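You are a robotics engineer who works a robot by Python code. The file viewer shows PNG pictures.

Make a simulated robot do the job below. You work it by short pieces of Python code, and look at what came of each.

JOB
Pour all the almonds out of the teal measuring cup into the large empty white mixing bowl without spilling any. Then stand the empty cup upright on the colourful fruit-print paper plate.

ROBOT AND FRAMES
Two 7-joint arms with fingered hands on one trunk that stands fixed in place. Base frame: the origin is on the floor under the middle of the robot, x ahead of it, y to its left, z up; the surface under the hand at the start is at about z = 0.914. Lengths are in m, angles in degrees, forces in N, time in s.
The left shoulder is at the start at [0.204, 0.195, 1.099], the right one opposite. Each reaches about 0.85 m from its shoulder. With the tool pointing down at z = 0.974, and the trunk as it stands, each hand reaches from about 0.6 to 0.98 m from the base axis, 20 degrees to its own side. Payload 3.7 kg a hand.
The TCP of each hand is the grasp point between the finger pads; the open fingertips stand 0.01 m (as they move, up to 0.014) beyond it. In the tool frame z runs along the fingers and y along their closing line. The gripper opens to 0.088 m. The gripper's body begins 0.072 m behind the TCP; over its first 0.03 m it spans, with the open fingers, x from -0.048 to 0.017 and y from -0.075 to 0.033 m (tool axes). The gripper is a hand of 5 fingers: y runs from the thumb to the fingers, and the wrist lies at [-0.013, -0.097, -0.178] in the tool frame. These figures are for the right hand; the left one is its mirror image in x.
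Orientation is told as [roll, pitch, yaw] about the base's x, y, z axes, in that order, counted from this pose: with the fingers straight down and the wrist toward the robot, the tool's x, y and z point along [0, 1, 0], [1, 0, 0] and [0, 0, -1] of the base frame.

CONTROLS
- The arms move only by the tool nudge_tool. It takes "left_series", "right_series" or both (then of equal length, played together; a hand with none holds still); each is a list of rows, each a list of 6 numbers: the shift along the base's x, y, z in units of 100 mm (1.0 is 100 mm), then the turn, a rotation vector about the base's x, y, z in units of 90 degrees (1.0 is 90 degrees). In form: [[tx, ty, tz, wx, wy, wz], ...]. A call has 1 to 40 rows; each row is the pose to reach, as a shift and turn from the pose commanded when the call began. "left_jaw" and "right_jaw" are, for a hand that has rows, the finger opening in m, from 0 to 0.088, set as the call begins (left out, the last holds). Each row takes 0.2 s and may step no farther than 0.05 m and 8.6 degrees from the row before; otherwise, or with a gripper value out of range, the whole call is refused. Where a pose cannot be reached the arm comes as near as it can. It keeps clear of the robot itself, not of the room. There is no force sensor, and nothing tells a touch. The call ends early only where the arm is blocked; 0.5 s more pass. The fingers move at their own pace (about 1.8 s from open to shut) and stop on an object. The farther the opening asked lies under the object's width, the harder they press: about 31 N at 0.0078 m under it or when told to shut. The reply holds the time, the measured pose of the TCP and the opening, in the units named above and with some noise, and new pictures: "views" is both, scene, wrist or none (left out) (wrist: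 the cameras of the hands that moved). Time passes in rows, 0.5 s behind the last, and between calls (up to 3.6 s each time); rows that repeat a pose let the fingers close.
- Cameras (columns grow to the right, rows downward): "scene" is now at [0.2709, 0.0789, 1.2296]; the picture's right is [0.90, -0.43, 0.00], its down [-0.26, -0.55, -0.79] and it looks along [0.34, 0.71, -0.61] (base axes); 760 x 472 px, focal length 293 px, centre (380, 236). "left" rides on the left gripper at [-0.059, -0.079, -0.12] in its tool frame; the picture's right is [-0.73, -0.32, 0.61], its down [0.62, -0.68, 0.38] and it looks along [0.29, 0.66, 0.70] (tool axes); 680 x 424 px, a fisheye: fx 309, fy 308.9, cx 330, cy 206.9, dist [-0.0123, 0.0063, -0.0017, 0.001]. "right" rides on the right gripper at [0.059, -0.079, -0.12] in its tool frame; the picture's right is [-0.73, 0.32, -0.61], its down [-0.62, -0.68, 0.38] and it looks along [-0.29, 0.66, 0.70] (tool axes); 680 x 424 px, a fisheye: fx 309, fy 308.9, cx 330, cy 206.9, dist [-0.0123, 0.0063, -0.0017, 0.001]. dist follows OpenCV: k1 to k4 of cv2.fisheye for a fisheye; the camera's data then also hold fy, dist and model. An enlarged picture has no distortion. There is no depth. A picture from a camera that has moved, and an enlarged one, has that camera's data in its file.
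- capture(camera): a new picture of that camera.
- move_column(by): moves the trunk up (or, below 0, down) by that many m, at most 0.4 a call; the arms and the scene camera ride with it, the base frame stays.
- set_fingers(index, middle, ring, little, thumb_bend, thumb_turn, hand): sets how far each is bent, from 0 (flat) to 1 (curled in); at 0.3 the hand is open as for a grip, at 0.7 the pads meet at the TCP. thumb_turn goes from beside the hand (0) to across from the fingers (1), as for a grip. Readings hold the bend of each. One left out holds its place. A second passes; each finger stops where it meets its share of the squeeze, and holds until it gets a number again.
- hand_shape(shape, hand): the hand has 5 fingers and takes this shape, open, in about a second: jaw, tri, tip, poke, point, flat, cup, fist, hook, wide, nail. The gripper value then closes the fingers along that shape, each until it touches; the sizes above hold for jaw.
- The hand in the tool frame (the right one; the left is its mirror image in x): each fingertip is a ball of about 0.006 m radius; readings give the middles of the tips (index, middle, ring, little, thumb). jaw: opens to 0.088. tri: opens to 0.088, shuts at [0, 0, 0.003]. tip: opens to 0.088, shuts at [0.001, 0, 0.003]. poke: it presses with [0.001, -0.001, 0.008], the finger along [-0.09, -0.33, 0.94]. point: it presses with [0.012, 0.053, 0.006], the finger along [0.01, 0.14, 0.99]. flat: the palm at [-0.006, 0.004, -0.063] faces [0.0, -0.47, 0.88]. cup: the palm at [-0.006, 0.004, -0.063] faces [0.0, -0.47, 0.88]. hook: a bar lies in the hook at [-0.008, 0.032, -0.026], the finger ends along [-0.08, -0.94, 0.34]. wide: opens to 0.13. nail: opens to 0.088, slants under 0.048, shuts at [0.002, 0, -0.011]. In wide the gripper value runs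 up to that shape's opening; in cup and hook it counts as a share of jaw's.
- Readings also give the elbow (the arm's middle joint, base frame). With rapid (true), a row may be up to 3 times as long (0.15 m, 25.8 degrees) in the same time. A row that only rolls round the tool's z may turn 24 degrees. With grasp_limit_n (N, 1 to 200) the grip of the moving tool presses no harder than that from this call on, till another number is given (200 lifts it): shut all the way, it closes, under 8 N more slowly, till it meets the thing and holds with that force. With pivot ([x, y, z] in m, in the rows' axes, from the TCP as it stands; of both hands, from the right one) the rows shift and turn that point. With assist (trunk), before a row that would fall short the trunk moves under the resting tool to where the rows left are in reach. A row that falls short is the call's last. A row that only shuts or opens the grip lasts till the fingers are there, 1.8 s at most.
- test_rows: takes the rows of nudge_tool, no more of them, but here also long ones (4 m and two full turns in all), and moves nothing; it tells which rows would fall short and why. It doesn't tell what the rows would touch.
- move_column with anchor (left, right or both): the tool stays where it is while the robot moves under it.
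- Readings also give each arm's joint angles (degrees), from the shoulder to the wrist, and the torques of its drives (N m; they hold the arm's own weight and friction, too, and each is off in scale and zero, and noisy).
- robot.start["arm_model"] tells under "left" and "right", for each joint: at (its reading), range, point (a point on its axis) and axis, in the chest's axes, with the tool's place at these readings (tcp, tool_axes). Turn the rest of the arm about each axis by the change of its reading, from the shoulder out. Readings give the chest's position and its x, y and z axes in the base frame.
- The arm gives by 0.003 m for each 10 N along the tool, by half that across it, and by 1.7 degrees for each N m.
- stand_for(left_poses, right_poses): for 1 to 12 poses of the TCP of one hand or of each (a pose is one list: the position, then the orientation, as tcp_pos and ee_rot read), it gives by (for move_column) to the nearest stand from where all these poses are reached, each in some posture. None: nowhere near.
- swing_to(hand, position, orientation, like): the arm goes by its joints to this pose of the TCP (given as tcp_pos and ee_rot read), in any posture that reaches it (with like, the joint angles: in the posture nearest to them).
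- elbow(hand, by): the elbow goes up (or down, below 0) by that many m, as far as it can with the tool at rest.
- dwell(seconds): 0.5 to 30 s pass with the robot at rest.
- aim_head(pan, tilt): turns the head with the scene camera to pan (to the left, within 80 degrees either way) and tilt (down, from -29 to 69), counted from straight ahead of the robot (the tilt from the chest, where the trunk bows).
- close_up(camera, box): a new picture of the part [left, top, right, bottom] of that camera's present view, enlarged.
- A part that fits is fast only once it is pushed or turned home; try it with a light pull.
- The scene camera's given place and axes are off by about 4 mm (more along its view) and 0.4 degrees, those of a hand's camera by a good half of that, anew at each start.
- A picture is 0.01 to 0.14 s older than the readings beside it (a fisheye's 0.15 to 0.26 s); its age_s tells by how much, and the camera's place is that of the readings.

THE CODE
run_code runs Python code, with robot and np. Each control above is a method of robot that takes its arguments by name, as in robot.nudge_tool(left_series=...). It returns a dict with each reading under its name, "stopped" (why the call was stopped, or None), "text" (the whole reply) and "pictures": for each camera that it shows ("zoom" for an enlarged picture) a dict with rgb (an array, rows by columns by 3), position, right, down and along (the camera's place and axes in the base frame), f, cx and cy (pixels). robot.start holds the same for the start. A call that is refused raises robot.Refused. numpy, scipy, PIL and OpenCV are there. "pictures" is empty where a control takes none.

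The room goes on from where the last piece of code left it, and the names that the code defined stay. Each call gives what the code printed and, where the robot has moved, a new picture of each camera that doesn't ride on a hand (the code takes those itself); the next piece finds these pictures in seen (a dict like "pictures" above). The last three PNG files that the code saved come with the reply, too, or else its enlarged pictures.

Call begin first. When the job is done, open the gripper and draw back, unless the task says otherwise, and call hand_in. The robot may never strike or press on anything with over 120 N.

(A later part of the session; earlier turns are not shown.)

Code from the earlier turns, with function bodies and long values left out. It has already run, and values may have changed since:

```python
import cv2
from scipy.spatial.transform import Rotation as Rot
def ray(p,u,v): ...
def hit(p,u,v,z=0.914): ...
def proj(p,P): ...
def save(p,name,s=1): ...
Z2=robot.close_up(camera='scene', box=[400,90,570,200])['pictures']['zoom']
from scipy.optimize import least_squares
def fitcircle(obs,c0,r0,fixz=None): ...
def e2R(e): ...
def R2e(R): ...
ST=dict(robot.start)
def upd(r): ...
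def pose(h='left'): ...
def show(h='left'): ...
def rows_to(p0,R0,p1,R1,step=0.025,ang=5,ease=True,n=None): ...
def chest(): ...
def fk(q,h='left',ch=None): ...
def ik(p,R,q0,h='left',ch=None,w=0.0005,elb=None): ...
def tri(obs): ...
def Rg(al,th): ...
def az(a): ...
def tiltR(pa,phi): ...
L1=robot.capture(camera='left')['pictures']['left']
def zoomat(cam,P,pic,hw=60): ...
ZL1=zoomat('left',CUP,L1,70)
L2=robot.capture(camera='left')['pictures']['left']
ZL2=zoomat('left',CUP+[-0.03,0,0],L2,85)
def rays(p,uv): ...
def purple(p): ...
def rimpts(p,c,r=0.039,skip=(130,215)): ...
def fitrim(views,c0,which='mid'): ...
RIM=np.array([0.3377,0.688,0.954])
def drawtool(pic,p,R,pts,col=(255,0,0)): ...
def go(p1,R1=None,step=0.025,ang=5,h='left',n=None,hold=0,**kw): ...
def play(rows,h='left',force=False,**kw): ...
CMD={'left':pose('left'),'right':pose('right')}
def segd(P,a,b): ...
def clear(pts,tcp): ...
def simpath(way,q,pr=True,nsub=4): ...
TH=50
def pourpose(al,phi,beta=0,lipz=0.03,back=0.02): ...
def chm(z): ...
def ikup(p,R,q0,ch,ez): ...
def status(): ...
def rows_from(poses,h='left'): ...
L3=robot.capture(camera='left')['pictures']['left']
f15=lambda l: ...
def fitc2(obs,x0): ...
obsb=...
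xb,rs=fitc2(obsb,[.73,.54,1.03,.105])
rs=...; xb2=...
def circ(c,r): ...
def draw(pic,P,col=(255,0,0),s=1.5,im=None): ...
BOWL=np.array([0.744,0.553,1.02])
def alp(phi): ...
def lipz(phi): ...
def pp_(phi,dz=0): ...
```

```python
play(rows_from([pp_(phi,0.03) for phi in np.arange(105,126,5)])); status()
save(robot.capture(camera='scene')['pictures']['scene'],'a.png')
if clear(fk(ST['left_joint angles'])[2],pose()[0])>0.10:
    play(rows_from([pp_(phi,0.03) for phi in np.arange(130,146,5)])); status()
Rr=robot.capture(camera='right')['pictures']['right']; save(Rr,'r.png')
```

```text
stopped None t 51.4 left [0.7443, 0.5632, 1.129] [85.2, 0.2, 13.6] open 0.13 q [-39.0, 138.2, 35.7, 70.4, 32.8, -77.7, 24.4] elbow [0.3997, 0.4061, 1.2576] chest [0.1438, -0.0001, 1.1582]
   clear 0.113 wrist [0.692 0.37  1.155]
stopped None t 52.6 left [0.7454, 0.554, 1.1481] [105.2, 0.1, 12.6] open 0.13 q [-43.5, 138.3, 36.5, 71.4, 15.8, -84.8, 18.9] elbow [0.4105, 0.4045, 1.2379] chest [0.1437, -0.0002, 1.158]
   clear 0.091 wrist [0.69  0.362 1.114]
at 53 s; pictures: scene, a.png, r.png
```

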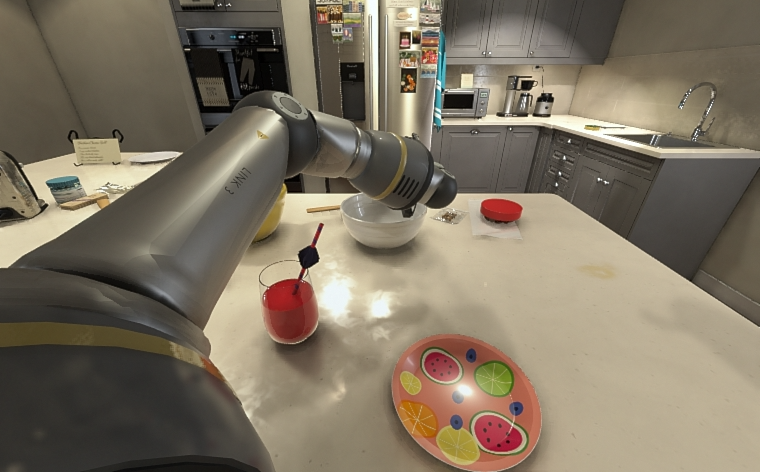

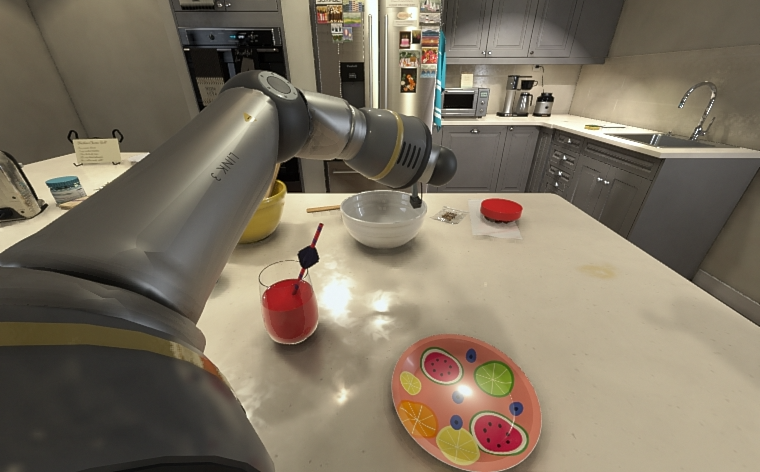

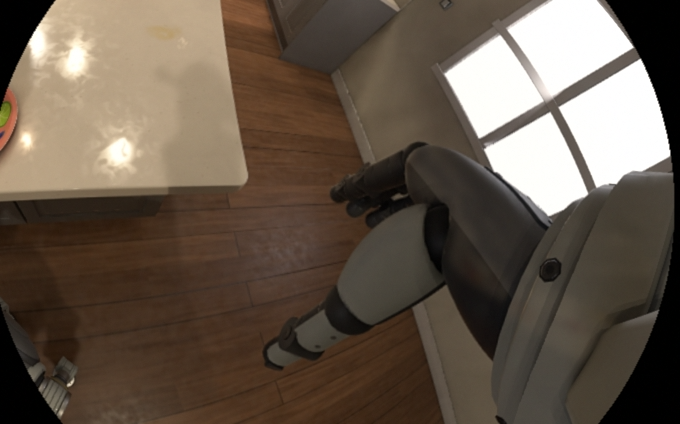

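```python
camT=np.array([-0.059,-0.079,-0.12])
for phi in (0,30,60,90,100,110,125,140,150):
    p,R=pp_(phi); c=p+R@camT; rr=np.hypot(*(c-BOWL)[:2]); print(phi,p.round(3),'cam r',round(rr,3),'dz',round(c[2]-1.018,3),'dist to rim',round(np.hypot(rr-0.107,c[2]-1.018),3))
play(rows_from([pp_(phi,0.03) for phi in np.arange(140,-1,-5)])); status()
go([0.54,0.63,1.16],Rg(-35,TH)); status()
go([0.349,0.686,1.14],Rg(-10,TH)); status()
```

```text
0 [0.715 0.594 1.082] cam r 0.114 dz 0.194 dist to rim 0.194
30 [0.719 0.599 1.069] cam r 0.08 dz 0.179 dist to rim 0.181
60 [0.726 0.596 1.059] cam r 0.094 dz 0.134 dist to rim 0.135
90 [0.734 0.585 1.07 ] cam r 0.125 dz 0.084 dist to rim 0.086
100 [0.737 0.58  1.072] cam r 0.132 dz 0.063 dist to rim 0.068
110 [0.739 0.574 1.085] cam r 0.136 dz 0.052 dist to rim 0.06
125 [0.741 0.566 1.102] cam r 0.136 dz 0.036 dist to rim 0.046
140 [0.743 0.558 1.117] cam r 0.129 dz 0.02 dist to rim 0.03
150 [0.744 0.554 1.126] cam r 0.121 dz 0.012 dist to rim 0.019
stopped None t 58.8 left [0.7178, 0.5927, 1.1092] [-39.4, -0.1, 34.6] open 0.13 q [-51.5, 109.8, 83.0, 48.9, 114.9, -54.1, 20.1] elbow [0.2973, 0.4981, 1.1875] chest [0.1438, -0.0003, 1.158]
   clear 0.182 wrist [0.568 0.638 1.239]
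stopped None t 61.7 left [0.5423, 0.6287, 1.1575] [-39.4, 0.1, 54.8] open 0.13 q [-32.9, 79.4, 85.8, 88.7, 81.4, -68.6, 54.6] elbow [0.1339, 0.5272, 1.1325] chest [0.1402, 0.0, 1.1621]
   clear 0.245 wrist [0.386 0.62  1.286]
stopped None t 64.6 left [0.3507, 0.6844, 1.1386] [-39.7, 0.0, 79.7] open 0.13 q [-32.8, 54.8, 100.4, 105.9, 67.3, -81.8, 63.9] elbow [0.0187, 0.4866, 1.0615] chest [0.1399, 0.0, 1.1623]
   clear 0.275 wrist [0.211 0.611 1.267]
at 65 s; pictures: scene
```

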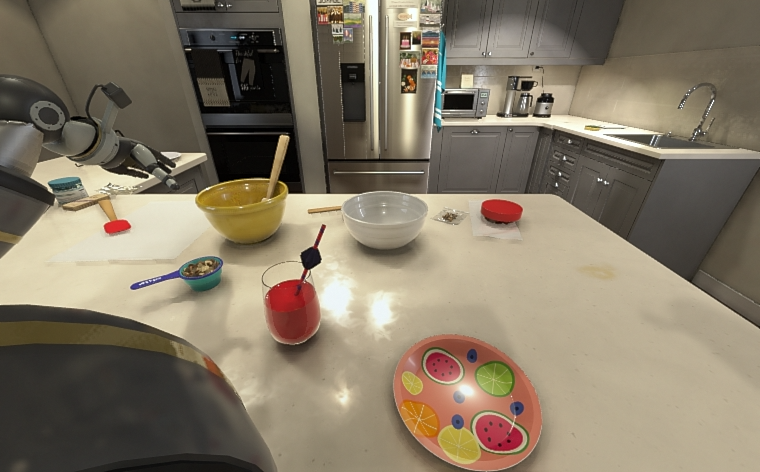

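```python
go([0.62,0.61,1.17],Rg(-42,TH)); status()
r=upd(robot.elbow(hand='left',by=0.15)); show(); status(); print(r['text'][:200])
```

```text
stopped None t 68.3 left [0.6222, 0.608, 1.1681] [-39.4, 0.0, 47.8] open 0.13 q [-32.4, 92.4, 79.2, 75.8, 89.7, -62.8, 48.3] elbow [0.2008, 0.5249, 1.1767] chest [0.1428, -0.0008, 1.1604]
   clear 0.241 wrist [0.467 0.618 1.298]
stopped None t 71.5 left [0.6229, 0.6076, 1.1673] [-39.7, 0.3, 47.7] open 0.13 q [20.9, 121.9, -17.9, 75.5, 147.1, -33.0, 27.1] elbow [0.1903, 0.4811, 1.3194] chest [0.1418, 0.0006, 1.161]
   clear 0.26 wrist [0.467 0.62  1.297]
time_s: 71.5
left_tcp_pos: [0.6229, 0.6076, 1.1673]
left_ee_rot: [-39.7, 0.3, 47.7]
left_opening: 0.13
left_shape: wide
left_bend: [0.13, 0.15, 0.12, 0.0, 0.0, 1.0]
left_fingertips: [[-0.005, 0.07, -0
at 71 s; pictures: scene
```

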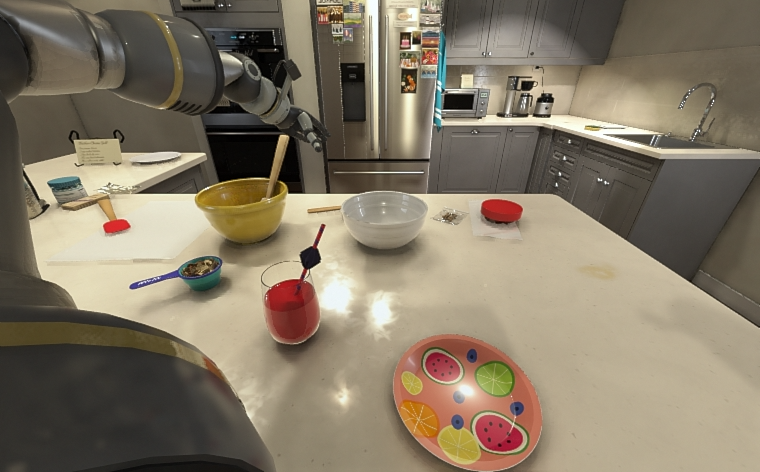

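```python
go([0.349,0.686,1.14],Rg(-10,TH),left_jaw=0.11); status()
go([0.349,0.686,1.015]); status()
print(ST['left_bend'],ST['left_fingertips'])
L4=robot.capture(camera='left')['pictures']['left']; save(L4,'l.png',1.5)
ZL4=zoomat('left',RIM,L4,100); save(draw(ZL4,circ(RIM,0.039),s=1),'a.png')
print(fitrim([ZL4,ZL2],RIM),fitrim([ZL4,ZL2,ZL1],RIM))
```

```text
stopped None t 75.2 left [0.3516, 0.6851, 1.137] [-39.9, 0.0, 79.7] open 0.1106 q [60.2, 146.3, -70.6, 105.8, 132.0, -15.8, 49.7] elbow [0.0067, 0.4005, 1.3633] chest [0.1421, 0.0, 1.1595]
   clear 0.275 wrist [0.213 0.611 1.265]
stopped None t 77.2 left [0.3492, 0.6843, 1.0134] [-39.9, 0.0, 79.7] open 0.1106 q [54.1, 136.6, -83.6, 109.4, 127.6, 6.1, 51.3] elbow [0.0472, 0.4417, 1.3428] chest [0.1419, 0.0001, 1.1596]
   clear 0.248 wrist [0.211 0.611 1.14 ]
[0.23, 0.23, 0.21, 0.13, 0.0, 1.0] [[-0.0054, 0.0598, -0.0044], [0.0091, 0.0608, -0.0035], [0.0234, 0.0612, -0.0056], [0.0358, 0.059, -0.0243], [0.0001, -0.0611, -0.0049]]
(array([0.3365, 0.6874, 0.9544, 0.0391]), np.float64(0.24288461726222554), [36, 50]) (array([0.337 , 0.6881, 0.9531, 0.0392]), np.float64(0.2888285407038837), [36, 50, 31])
at 77 s; pictures: scene, l.png, a.png
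```

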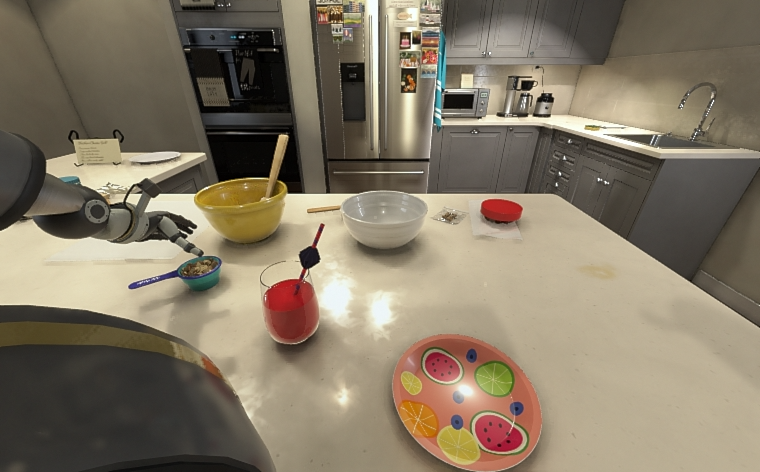

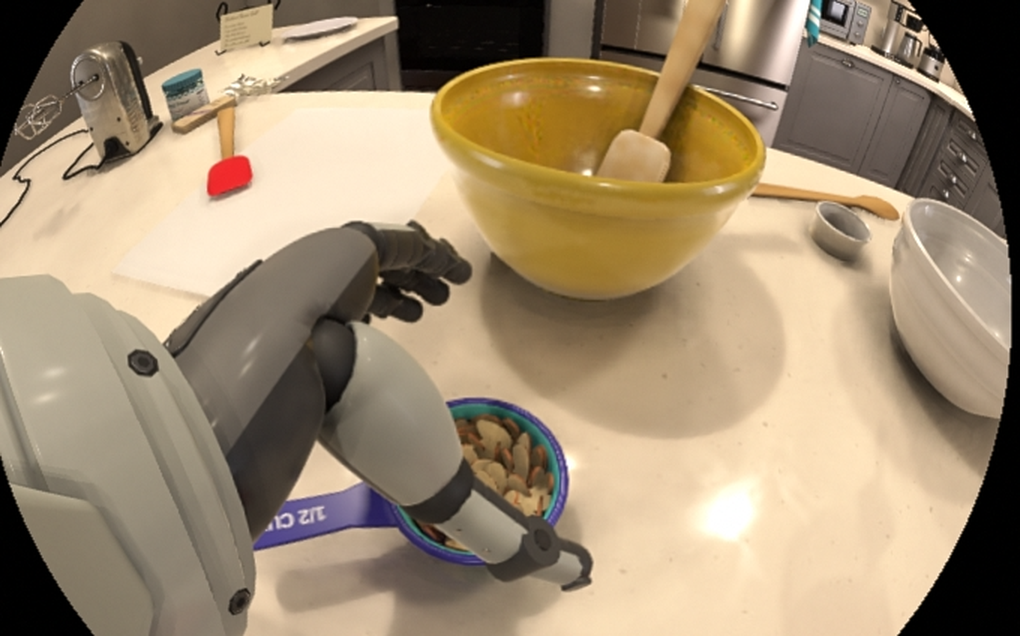

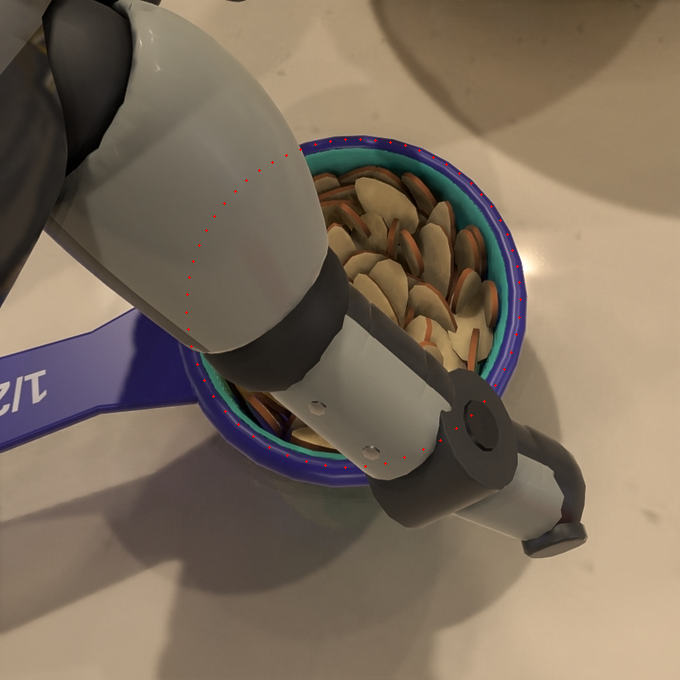

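```python
RIM=np.array([0.337,0.6877,0.954])
go([0.3465,0.6872,0.965],step=0.012); 
a=robot.close_up(camera='scene',box=[115,215,250,305])['pictures']['zoom']; save(a,'a.png')
L5=robot.capture(camera='left')['pictures']['left']; save(draw(L5,circ(RIM,0.039)),'l.png')
```

```text
stopped None t 79.1 left [0.3498, 0.6846, 0.9636] [-39.7, -0.1, 79.7] open 0.1106 q [51.5, 130.8, -87.7, 108.3, 127.9, 14.0, 50.2] elbow [0.0654, 0.4673, 1.3243] chest [0.1418, -0.0002, 1.1596]
at 80 s; pictures: scene, a.png, l.png
```

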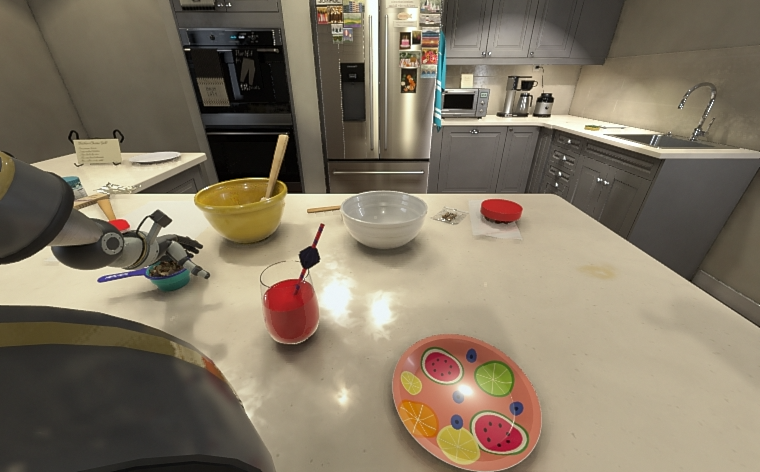

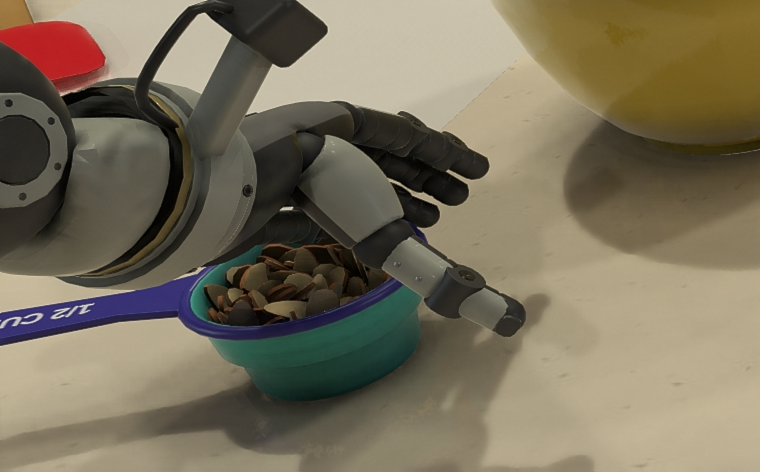

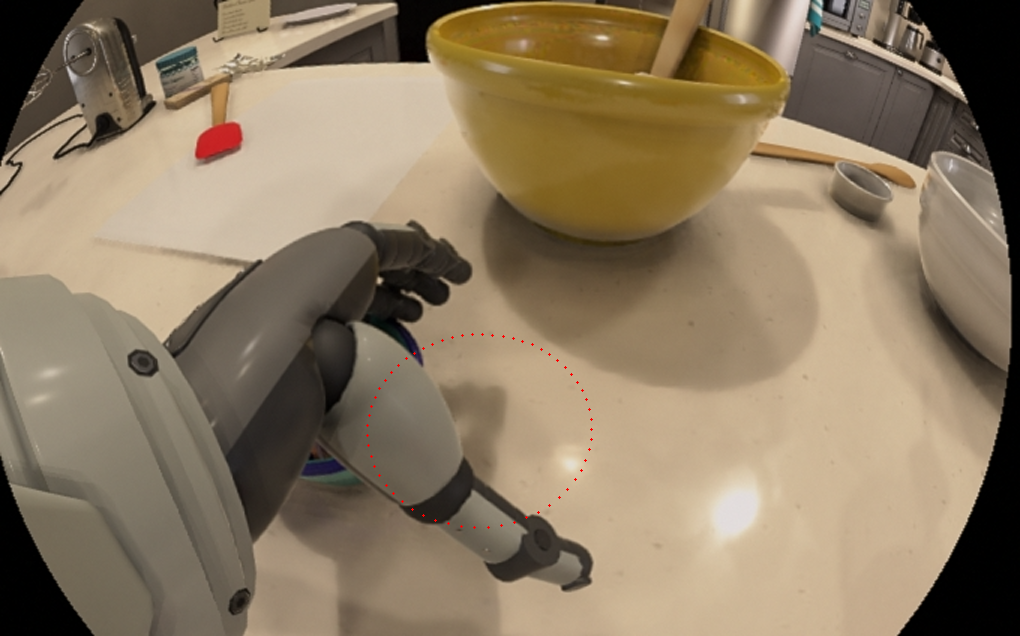

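```python
print(ST['left_joint torques'],ST['left_bend'],ST['left_fingertips'])
go([0.3465,0.6872,1.06],step=0.012); 
ZS5=robot.close_up(camera='scene',box=[80,225,250,320])['pictures']['zoom']; save(ZS5,'a.png')
L6=robot.capture(camera='left')['pictures']['left']; save(draw(L6,circ(RIM,0.039)),'l.png')
```

```text
[-2.12, 9.76, 4.69, -2.18, 0.08, 0.39, 0.03] [0.23, 0.23, 0.21, 0.12, 0.0, 1.0] [[-0.0054, 0.0598, -0.0044], [0.0091, 0.0608, -0.0035], [0.0234, 0.0612, -0.0056], [0.0365, 0.0591, -0.0251], [0.0001, -0.0611, -0.0049]]
stopped None t 82.3 left [0.3501, 0.6843, 1.0573] [-39.8, 0.0, 79.8] open 0.1106 q [57.8, 140.8, -79.6, 108.8, 125.5, -2.4, 53.6] elbow [0.0236, 0.427, 1.3478] chest [0.1419, 0.0001, 1.1596]
at 82 s; pictures: scene, a.png, l.png
```

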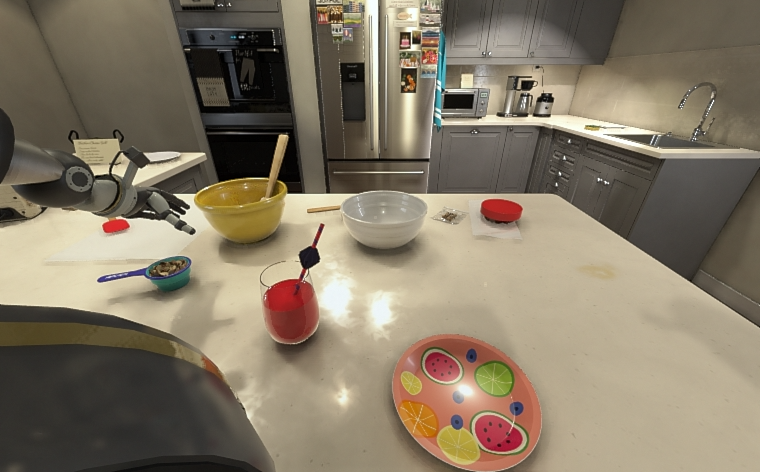

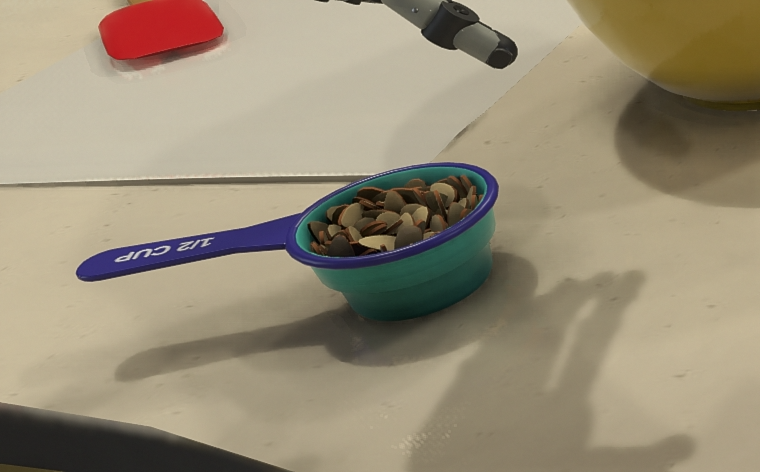

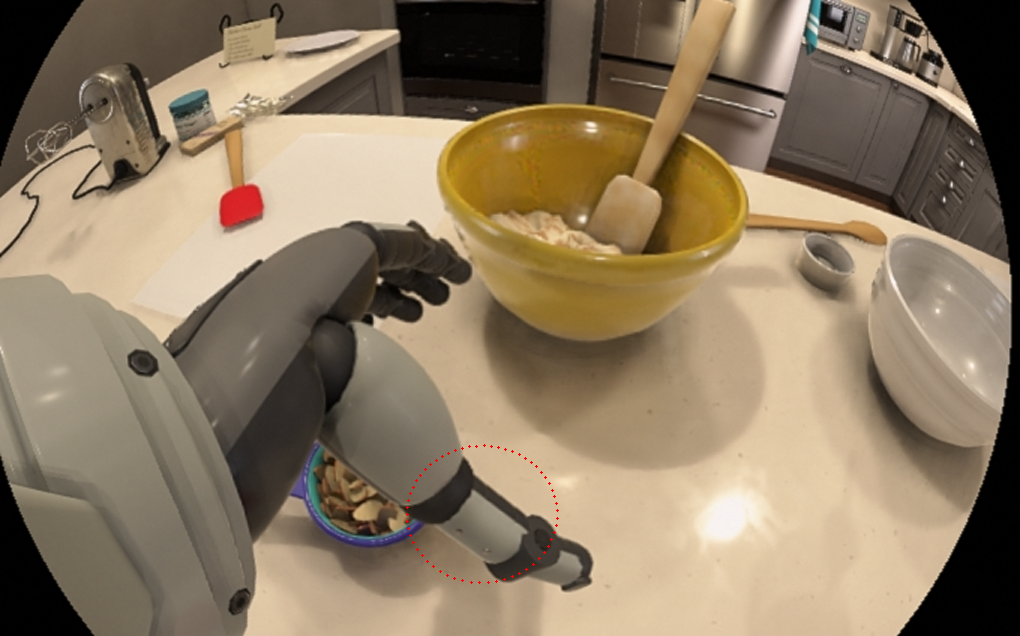

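```python
c1=np.array([0.283,0.70,0.954])
go([0.265,0.70,1.12])
L7=robot.capture(camera='left')['pictures']['left']; ZL7=zoomat('left',c1+[-0.03,0,0],L7,95); save(ZL7,'a.png')
def fitrim_z(p,c0,z=0.954):
    c=np.array(c0,float)
    for it in range(3):
        o=rimpts(p,c); uv=np.array([(a+b)/2 for _,a,b in o]); d=rays(p,uv); P=p['position']+d*((z-p['position'][2])/d[:,2])[:,None]
        s=least_squares(lambda x:(np.hypot(P[:,0]-x[0],P[:,1]-x[1])-x[2])*1000,[c[0],c[1],0.039],loss='soft_l1',f_scale=0.5); c=np.array([s.x[0],s.x[1],z])
    return c,s.x[2],np.std(s.fun),len(uv)
res7=fitrim_z(ZL7,c1); print(res7)
save(draw(L7,circ(res7[0],0.039)),'l.png')
```

```text
stopped None t 84.3 left [0.2682, 0.6966, 1.1168] [-39.8, 0.1, 79.8] open 0.1106 q [93.2, 146.7, -76.7, 104.4, 107.3, -36.7, 52.1] elbow [-0.0855, 0.4041, 1.2461] chest [0.1416, 0.0, 1.16]
(array([0.2914, 0.7329, 0.954 ]), np.float64(0.03905764529159625), np.float64(0.15242083406227758), 41)
at 84 s; pictures: scene, a.png, l.png
```

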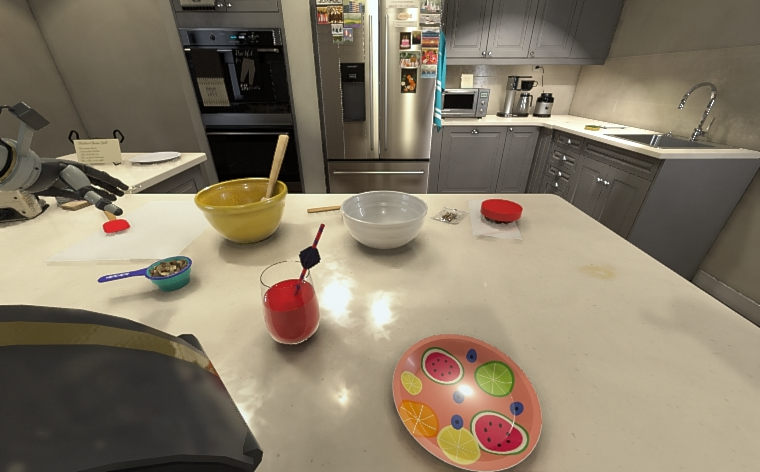

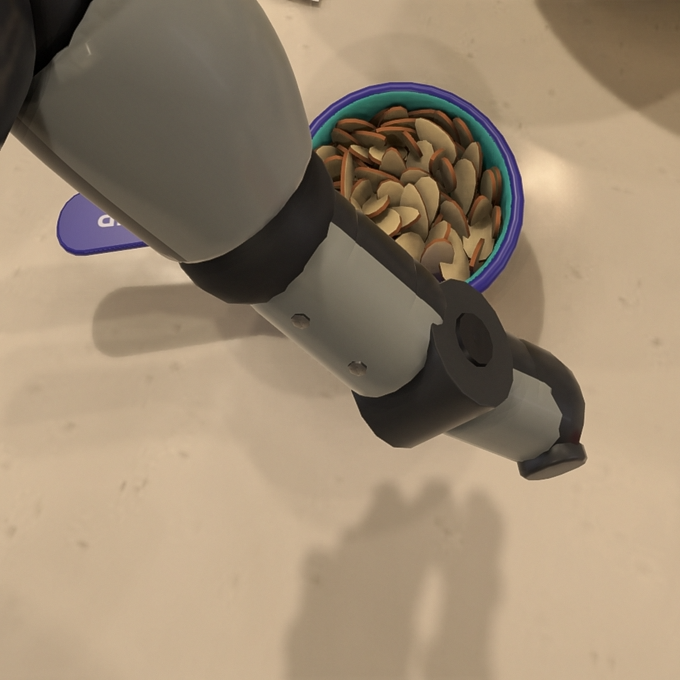

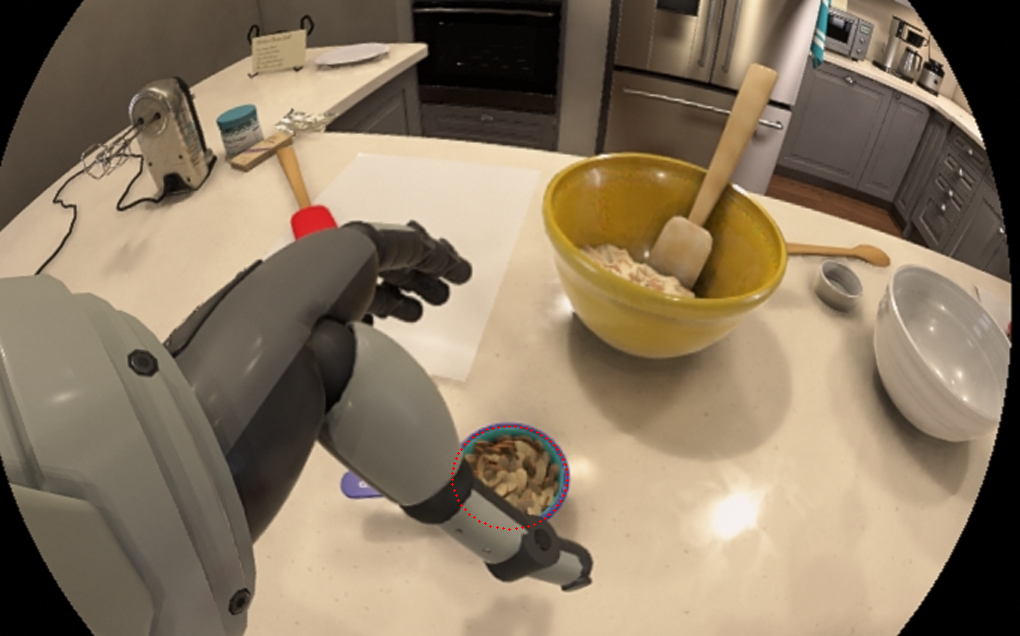

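```python
RIM=res7[0]
he=hit(ZL7,60,226,0.954); print('handle end',he,np.degrees(np.arctan2(*(he-RIM)[1::-1])),np.linalg.norm(he-RIM))
AG=float(np.degrees(np.arctan2(*(RIM-he)[1::-1]))); print(AG)
def rebase(h='left'): CMD[h]=pose(h)
rebase()
G=RIM+0.010*az(AG); G[2]=0.943
go(G+[0,0,0.065],Rg(AG,TH),step=0.015); status()
L8=robot.capture(camera='left')['pictures']['left']; ZL8=zoomat('left',RIM,L8,105)
res8=fitrim_z(ZL8,RIM); print(res8, G)
save(draw(ZL8,circ(RIM,0.039),s=1),'a.png'); save(draw(L8,circ(RIM,0.039)),'l.png')
```

```text
handle end [0.1848 0.7775 0.954 ] 157.2894808962529 0.11552931274307152
-22.710519103747117
stopped None t 87.0 left [0.301, 0.732, 1.0081] [-39.6, 0.0, 67.5] open 0.1106 q [110.8, 134.3, -92.8, 90.2, 112.8, -37.6, 25.7] elbow [-0.0496, 0.4545, 1.156] chest [0.1416, 0.0001, 1.16]
   clear 0.317 wrist [0.148 0.689 1.136]
(array([0.2903, 0.7336, 0.954 ]), np.float64(0.03873787819331947), np.float64(0.09588302500873237), 35) [0.3006 0.729  0.943 ]
at 87 s; pictures: scene, a.png, l.png
```

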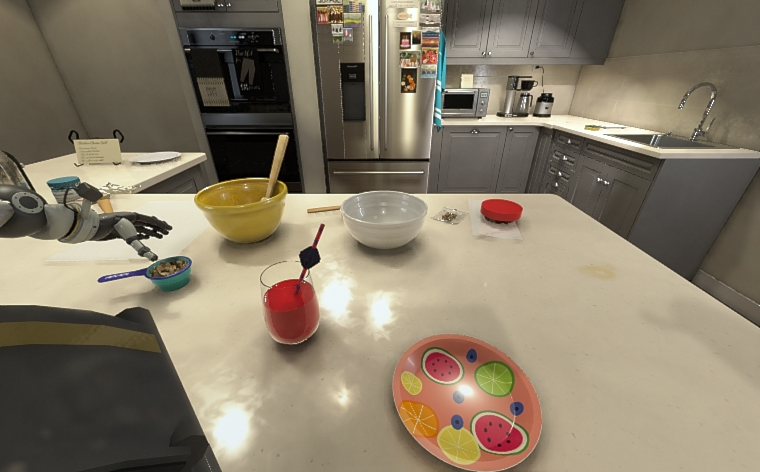

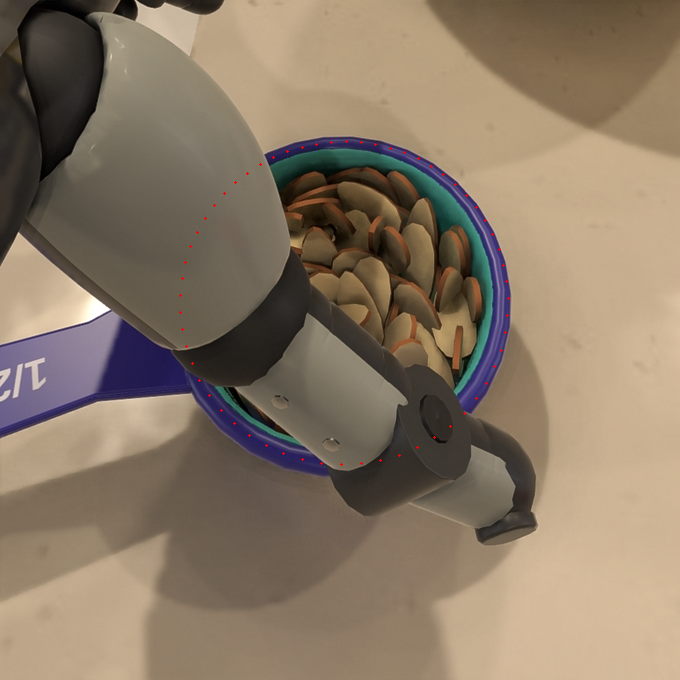

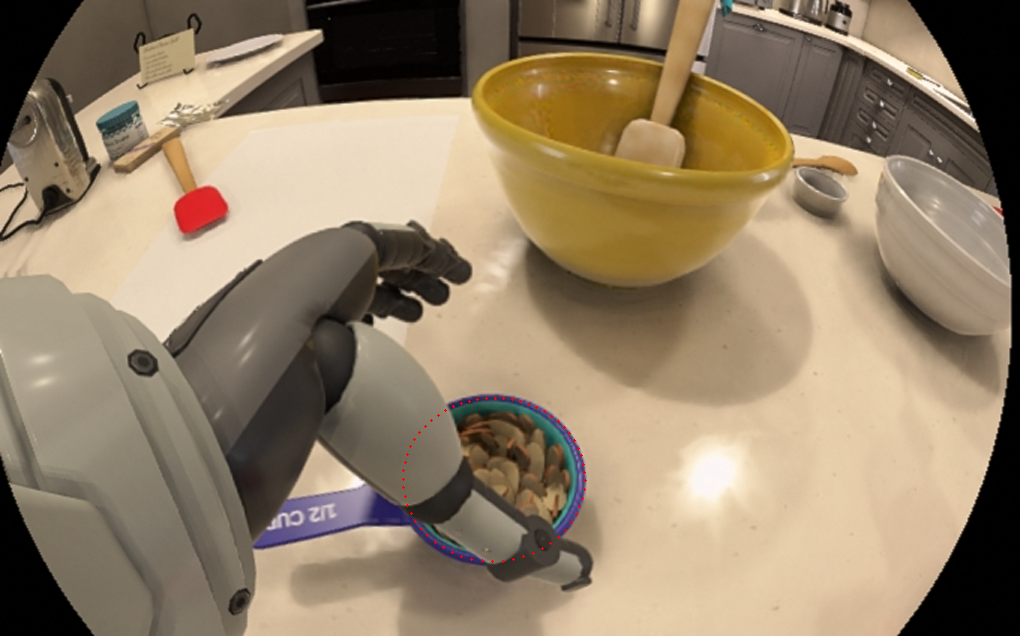

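```python
RIM=np.array([0.2905,0.7337,0.953]); G=RIM+0.010*az(AG); G[2]=0.942
for dz in (0.04,0.02):
    rebase(); go(G+[0,0,dz],Rg(AG,TH),step=0.008)
    Lk=robot.capture(camera='left')['pictures']['left']; Zk=zoomat('left',RIM,Lk,120)
    rk=fitrim_z(Zk,RIM,0.953); print(rk)
    if np.linalg.norm(rk[0]-RIM)>0.004: break
save(draw(Zk,circ(RIM,0.039),s=1),'a.png')
save(robot.close_up(camera='scene',box=[80,215,230,305])['pictures']['zoom'],'b.png')
```

```text
stopped None t 88.3 left [0.2992, 0.7283, 0.9835] [-40.0, 0.2, 67.0] open 0.1106 q [113.7, 134.4, -97.0, 90.1, 113.1, -35.8, 23.2] elbow [-0.0531, 0.4543, 1.1438] chest [0.1416, 0.0, 1.1599]
(array([0.2926, 0.7312, 0.953 ]), np.float64(0.03906989056410548), np.float64(0.10156180097485992), 37)
stopped None t 89.7 left [0.3, 0.7307, 0.9604] [-40.1, -0.2, 67.3] open 0.1106 q [116.1, 134.2, -101.0, 89.3, 112.9, -33.5, 21.5] elbow [-0.0508, 0.4536, 1.1312] chest [0.1416, 0.0001, 1.16]
(array([0.2914, 0.7323, 0.953 ]), np.float64(0.038938101694923476), np.float64(0.19123957043298226), 41)
at 90 s; pictures: scene, a.png, b.png
```

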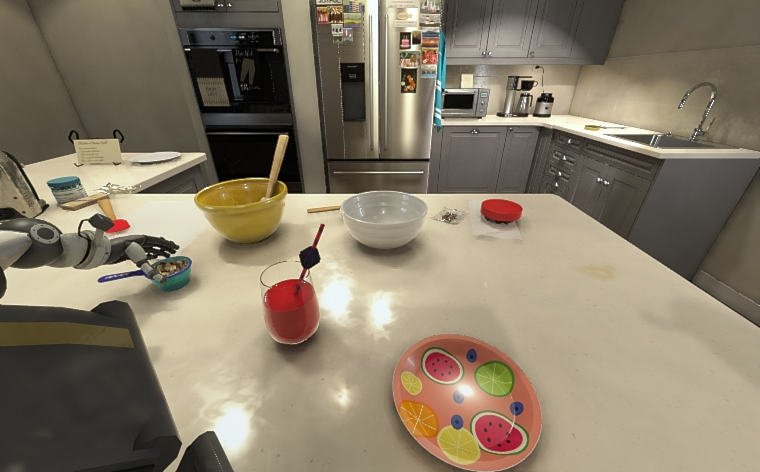

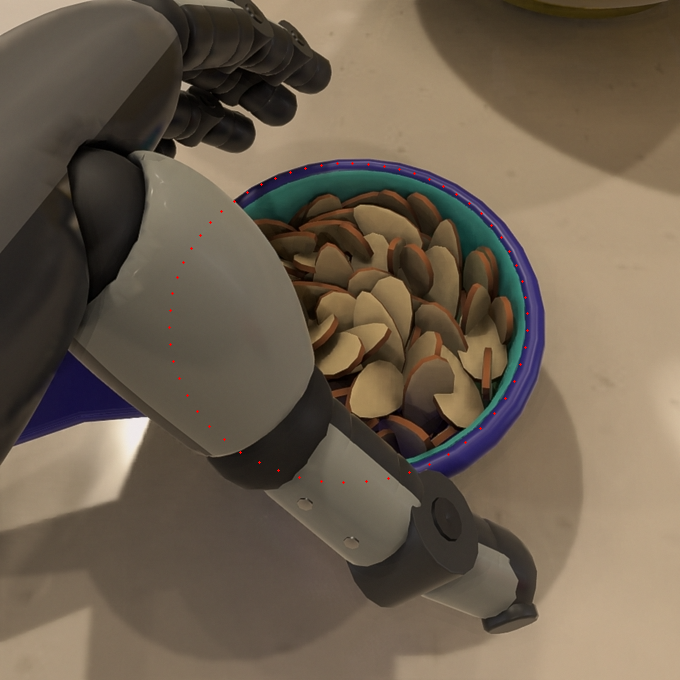

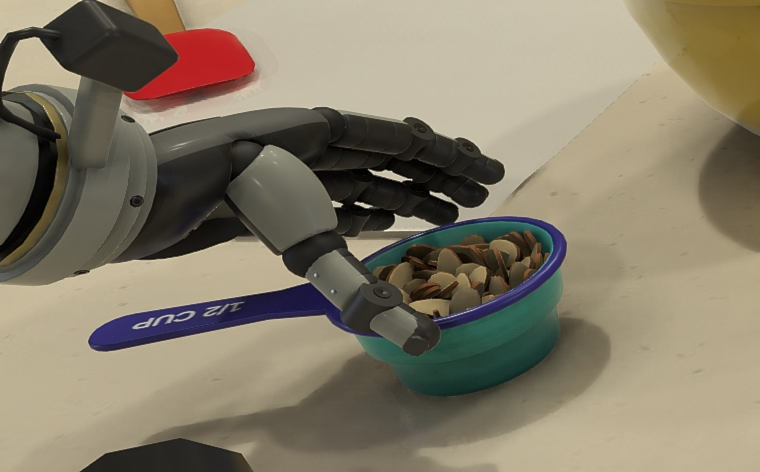

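```python
RIM=np.array([0.2914,0.7325,0.953]); G=RIM+0.009*az(AG); G[2]=0.941
rebase(); go(G,Rg(AG,TH),step=0.006)
r=upd(robot.nudge_tool(left_series=[[0]*6]*3,left_jaw=0.096,grasp_limit_n=18)); show(); print(ST['left_bend'],ST['left_fingertips'])
def look(P=None,hw=130):
    global Lk,Zk
    Lk=robot.capture(camera='left')['pictures']['left']; Zk=zoomat('left',pose()[0] if P is None else P,Lk,hw); return Zk
look(RIM); rk=fitrim_z(Zk,RIM,0.953); print(rk); p,R=pose(); print('rim centre in tool',R.T@(rk[0]-p))
save(draw(Zk,circ(RIM,0.039),s=1),'a.png')
save(robot.close_up(camera='scene',box=[80,215,230,305])['pictures']['zoom'],'b.png')
```

```text
stopped None t 90.9 left [0.2998, 0.7273, 0.942] [-40.1, -0.2, 67.3] open 0.1106 q [117.9, 134.2, -104.1, 89.1, 112.8, -31.7, 20.3] elbow [-0.0471, 0.4559, 1.1244] chest [0.1416, 0.0, 1.16]
stopped None t 92.3 left [0.2998, 0.7272, 0.942] [-40.1, -0.2, 67.3] open 0.0957 q [117.9, 134.2, -104.1, 89.1, 112.8, -31.8, 20.3] elbow [-0.0471, 0.4559, 1.1244] chest [0.1416, 0.0, 1.16]
[0.28, 0.27, 0.27, 0.25, 0.2, 0.97] [[-0.0048, 0.054, 0.0003], [0.0088, 0.0546, 0.001], [0.0227, 0.054, -0.002], [0.0367, 0.0513, -0.0186], [-0.0001, -0.054, -0.0014]]
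(array([0.2926, 0.7331, 0.953 ]), np.float64(0.03928587560962777), np.float64(0.1380016434737827), 38)
rim centre in tool [-0.0002  0.0027 -0.0142]
at 92 s; pictures: scene, a.png, b.png
```

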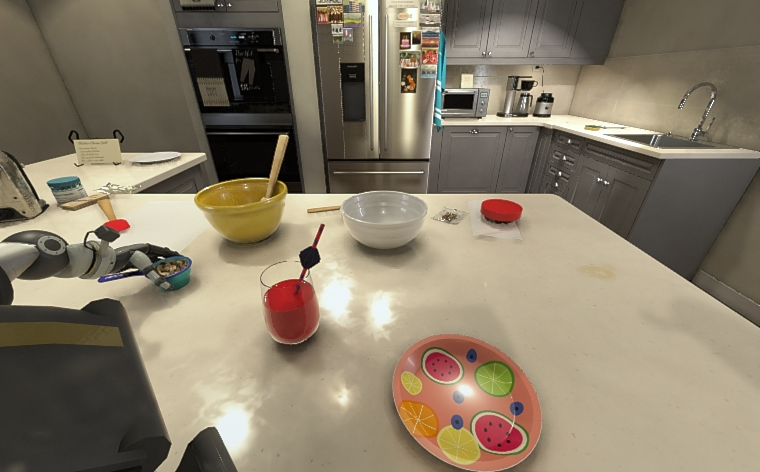

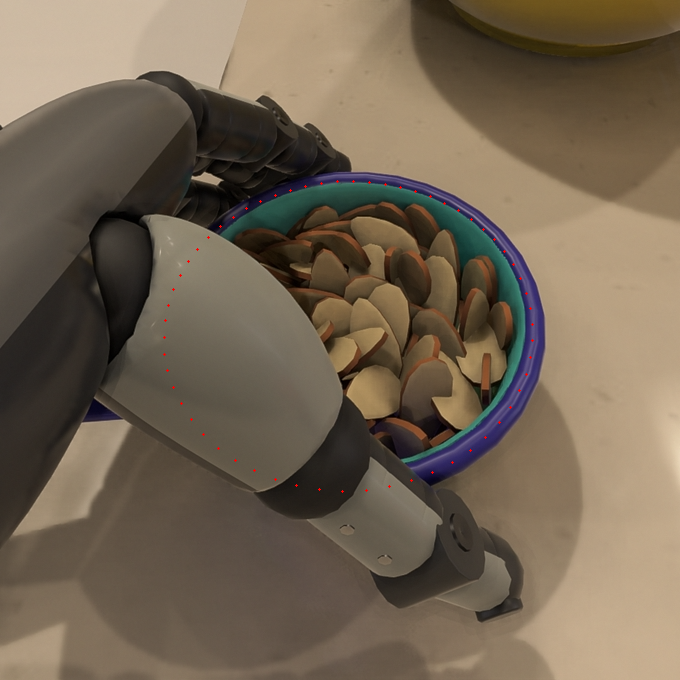

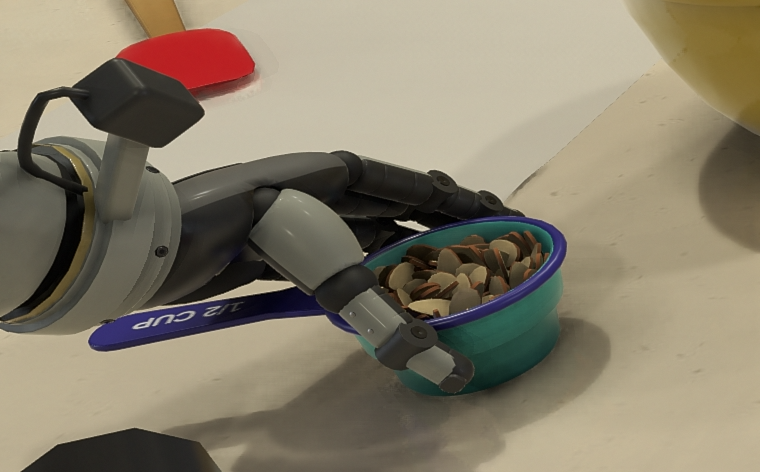

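```python
r=upd(robot.set_fingers(index=0.55,middle=0.55,thumb_bend=0.55,hand='left')); show(); print(ST['left_bend'],ST['left_fingertips'])
r=upd(robot.dwell(seconds=0.6)); print(ST['left_bend'],ST['left_fingertips'],ST['left_opening'])
look(RIM); rk=fitrim_z(Zk,RIM,0.953); print(rk); p,R=pose(); print('rim centre in tool',R.T@(rk[0]-p))
save(draw(Zk,circ(RIM,0.039),s=1),'a.png')
save(robot.close_up(camera='scene',box=[80,215,230,305])['pictures']['zoom'],'b.png')
```

```text
stopped None t 93.5 left [0.2998, 0.7271, 0.9422] [-40.1, -0.2, 67.3] open 0.066 q [117.9, 134.2, -104.1, 89.1, 112.8, -31.7, 20.3] elbow [-0.0471, 0.4559, 1.1244] chest [0.1416, -0.0001, 1.16]
[0.37, 0.41, 0.27, 0.25, 0.37, 0.95] [[-0.0063, 0.0434, 0.0028], [0.0093, 0.0376, 0.0022], [0.0227, 0.054, -0.002], [0.0367, 0.0513, -0.0186], [-0.006, -0.0379, 0.0039]]
[0.36, 0.4, 0.27, 0.25, 0.37, 0.95] [[-0.0061, 0.0437, 0.0024], [0.0101, 0.0389, 0.0028], [0.0227, 0.054, -0.002], [0.0367, 0.0513, -0.0186], [-0.0059, -0.0372, 0.0038]] 0.0658
(array([0.2976, 0.7354, 0.953 ]), np.float64(0.03799027664121678), np.float64(0.11280472663397123), 31)
rim centre in tool [-0.0029  0.0068 -0.0115]
at 96 s; pictures: scene, a.png, b.png
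```

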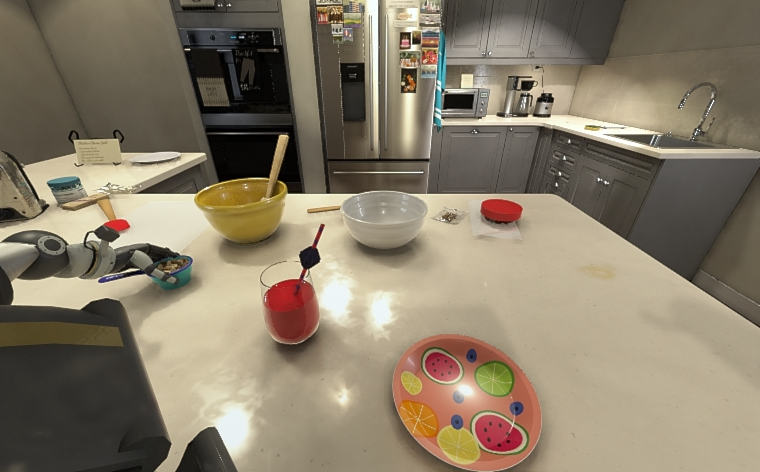

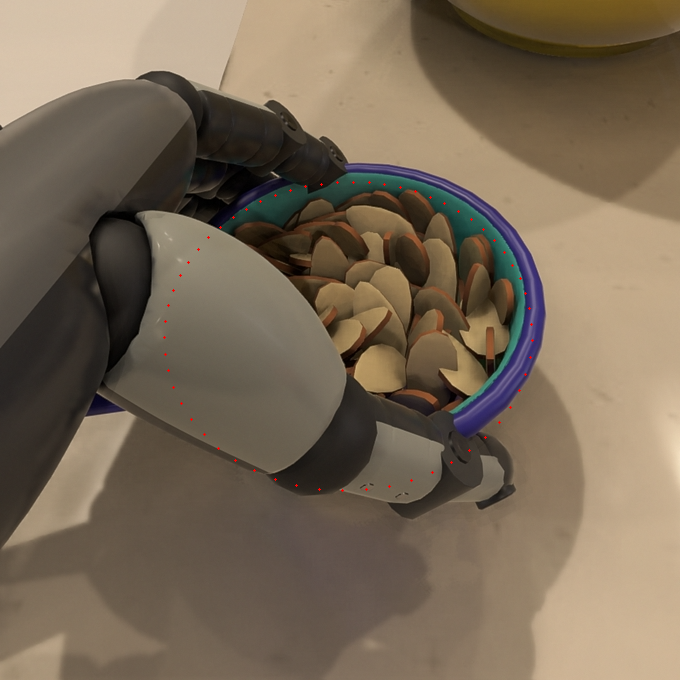

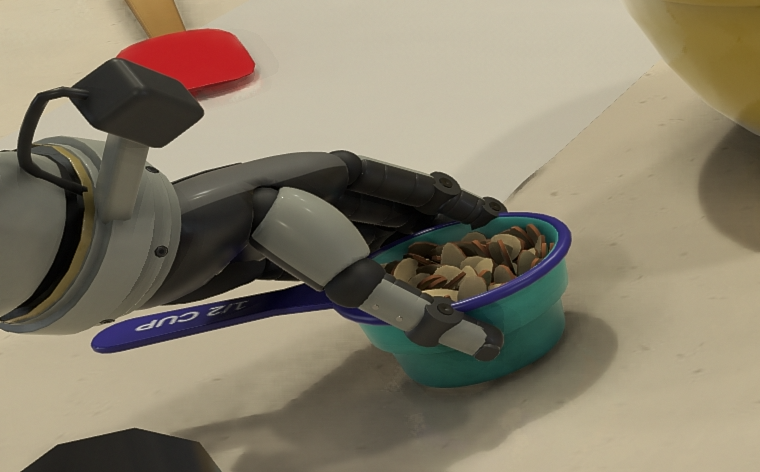

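```python
r=upd(robot.set_fingers(ring=0.55,hand='left')); print(ST['left_bend'],ST['left_fingertips'])
r=upd(robot.dwell(seconds=0.6)); print(ST['left_bend'],ST['left_fingertips'],ST['left_opening'])
look(RIM); Zg0=Zk
def fitrim_tilt(p,c0,R0=np.eye(3),r=0.0391):
    # circle of known radius, free pose; returns centre, normal
    c=np.array(c0,float); n=R0[:,2].copy(); m=purple(p)
    for it in range(3):
        e1=R0[:,0]-n*(R0[:,0]@n); e1/=np.linalg.norm(e1); e2=np.cross(n,e1); uvs=[]
        for a in range(-125,126,4):
            dd=np.cos(np.radians(a))*e1+np.sin(np.radians(a))*e2
            rr=np.linspace(r-0.010,r+0.010,240); uv=proj(p,c+np.outer(rr,dd))
            if not((uv>0).all() and (uv[:,0]<m.shape[1]-1).all() and (uv[:,1]<m.shape[0]-1).all()): continue
            i=np.where(m[uv[:,1].round().astype(int),uv[:,0].round().astype(int)])[0]
            if len(i)>40 and i[0]>0 and i[-1]<239 and len(i)>0.8*(i[-1]-i[0]): uvs.append((uv[i[0]]+uv[i[-1]])/2)
        d=rays(p,uvs); o=p['position']
        def res(x):
            nn=Rot.from_rotvec(x[3]*e1+x[4]*e2).apply(n); P=o+d*(((x[:3]-o)@nn)/(d@nn))[:,None]
            return (np.linalg.norm(P-x[:3],axis=1)-r)*1000
        s=least_squares(res,list(c)+[0,0],loss='soft_l1',f_scale=0.3); c=s.x[:3]; n=Rot.from_rotvec(s.x[3]*e1+s.x[4]*e2).apply(n)
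    return c,n,round(float(np.std(s.fun)),2),len(uvs)
RzG=Rot.from_euler('z',AG,degrees=True).as_matrix()
print(fitrim_tilt(Zk,[0.295,0.735,0.953],RzG))
p,R=pose()
im=draw(Zk,p+np.array(ST['left_fingertips'])@R.T,col=(0,255,0),s=1); save(im,'a.png')
save(robot.close_up(camera='scene',box=[125,235,205,295])['pictures']['zoom'],'b.png')
```

```text
[0.37, 0.4, 0.44, 0.25, 0.39, 0.95] [[-0.0053, 0.0429, 0.0012], [0.0097, 0.0383, 0.0033], [0.0241, 0.034, 0.0021], [0.0367, 0.0513, -0.0186], [-0.0059, -0.0362, 0.0041]]
[0.37, 0.41, 0.45, 0.25, 0.38, 0.95] [[-0.006, 0.0428, 0.0038], [0.0097, 0.0383, 0.0033], [0.0241, 0.0329, 0.0016], [0.0367, 0.0513, -0.0186], [-0.0071, -0.036, 0.0036]] 0.0645
(array([0.2957, 0.7352, 0.9539]), array([-0.0004,  0.0374,  0.9993]), 0.06, 27)
at 98 s; pictures: scene, a.png, b.png
```

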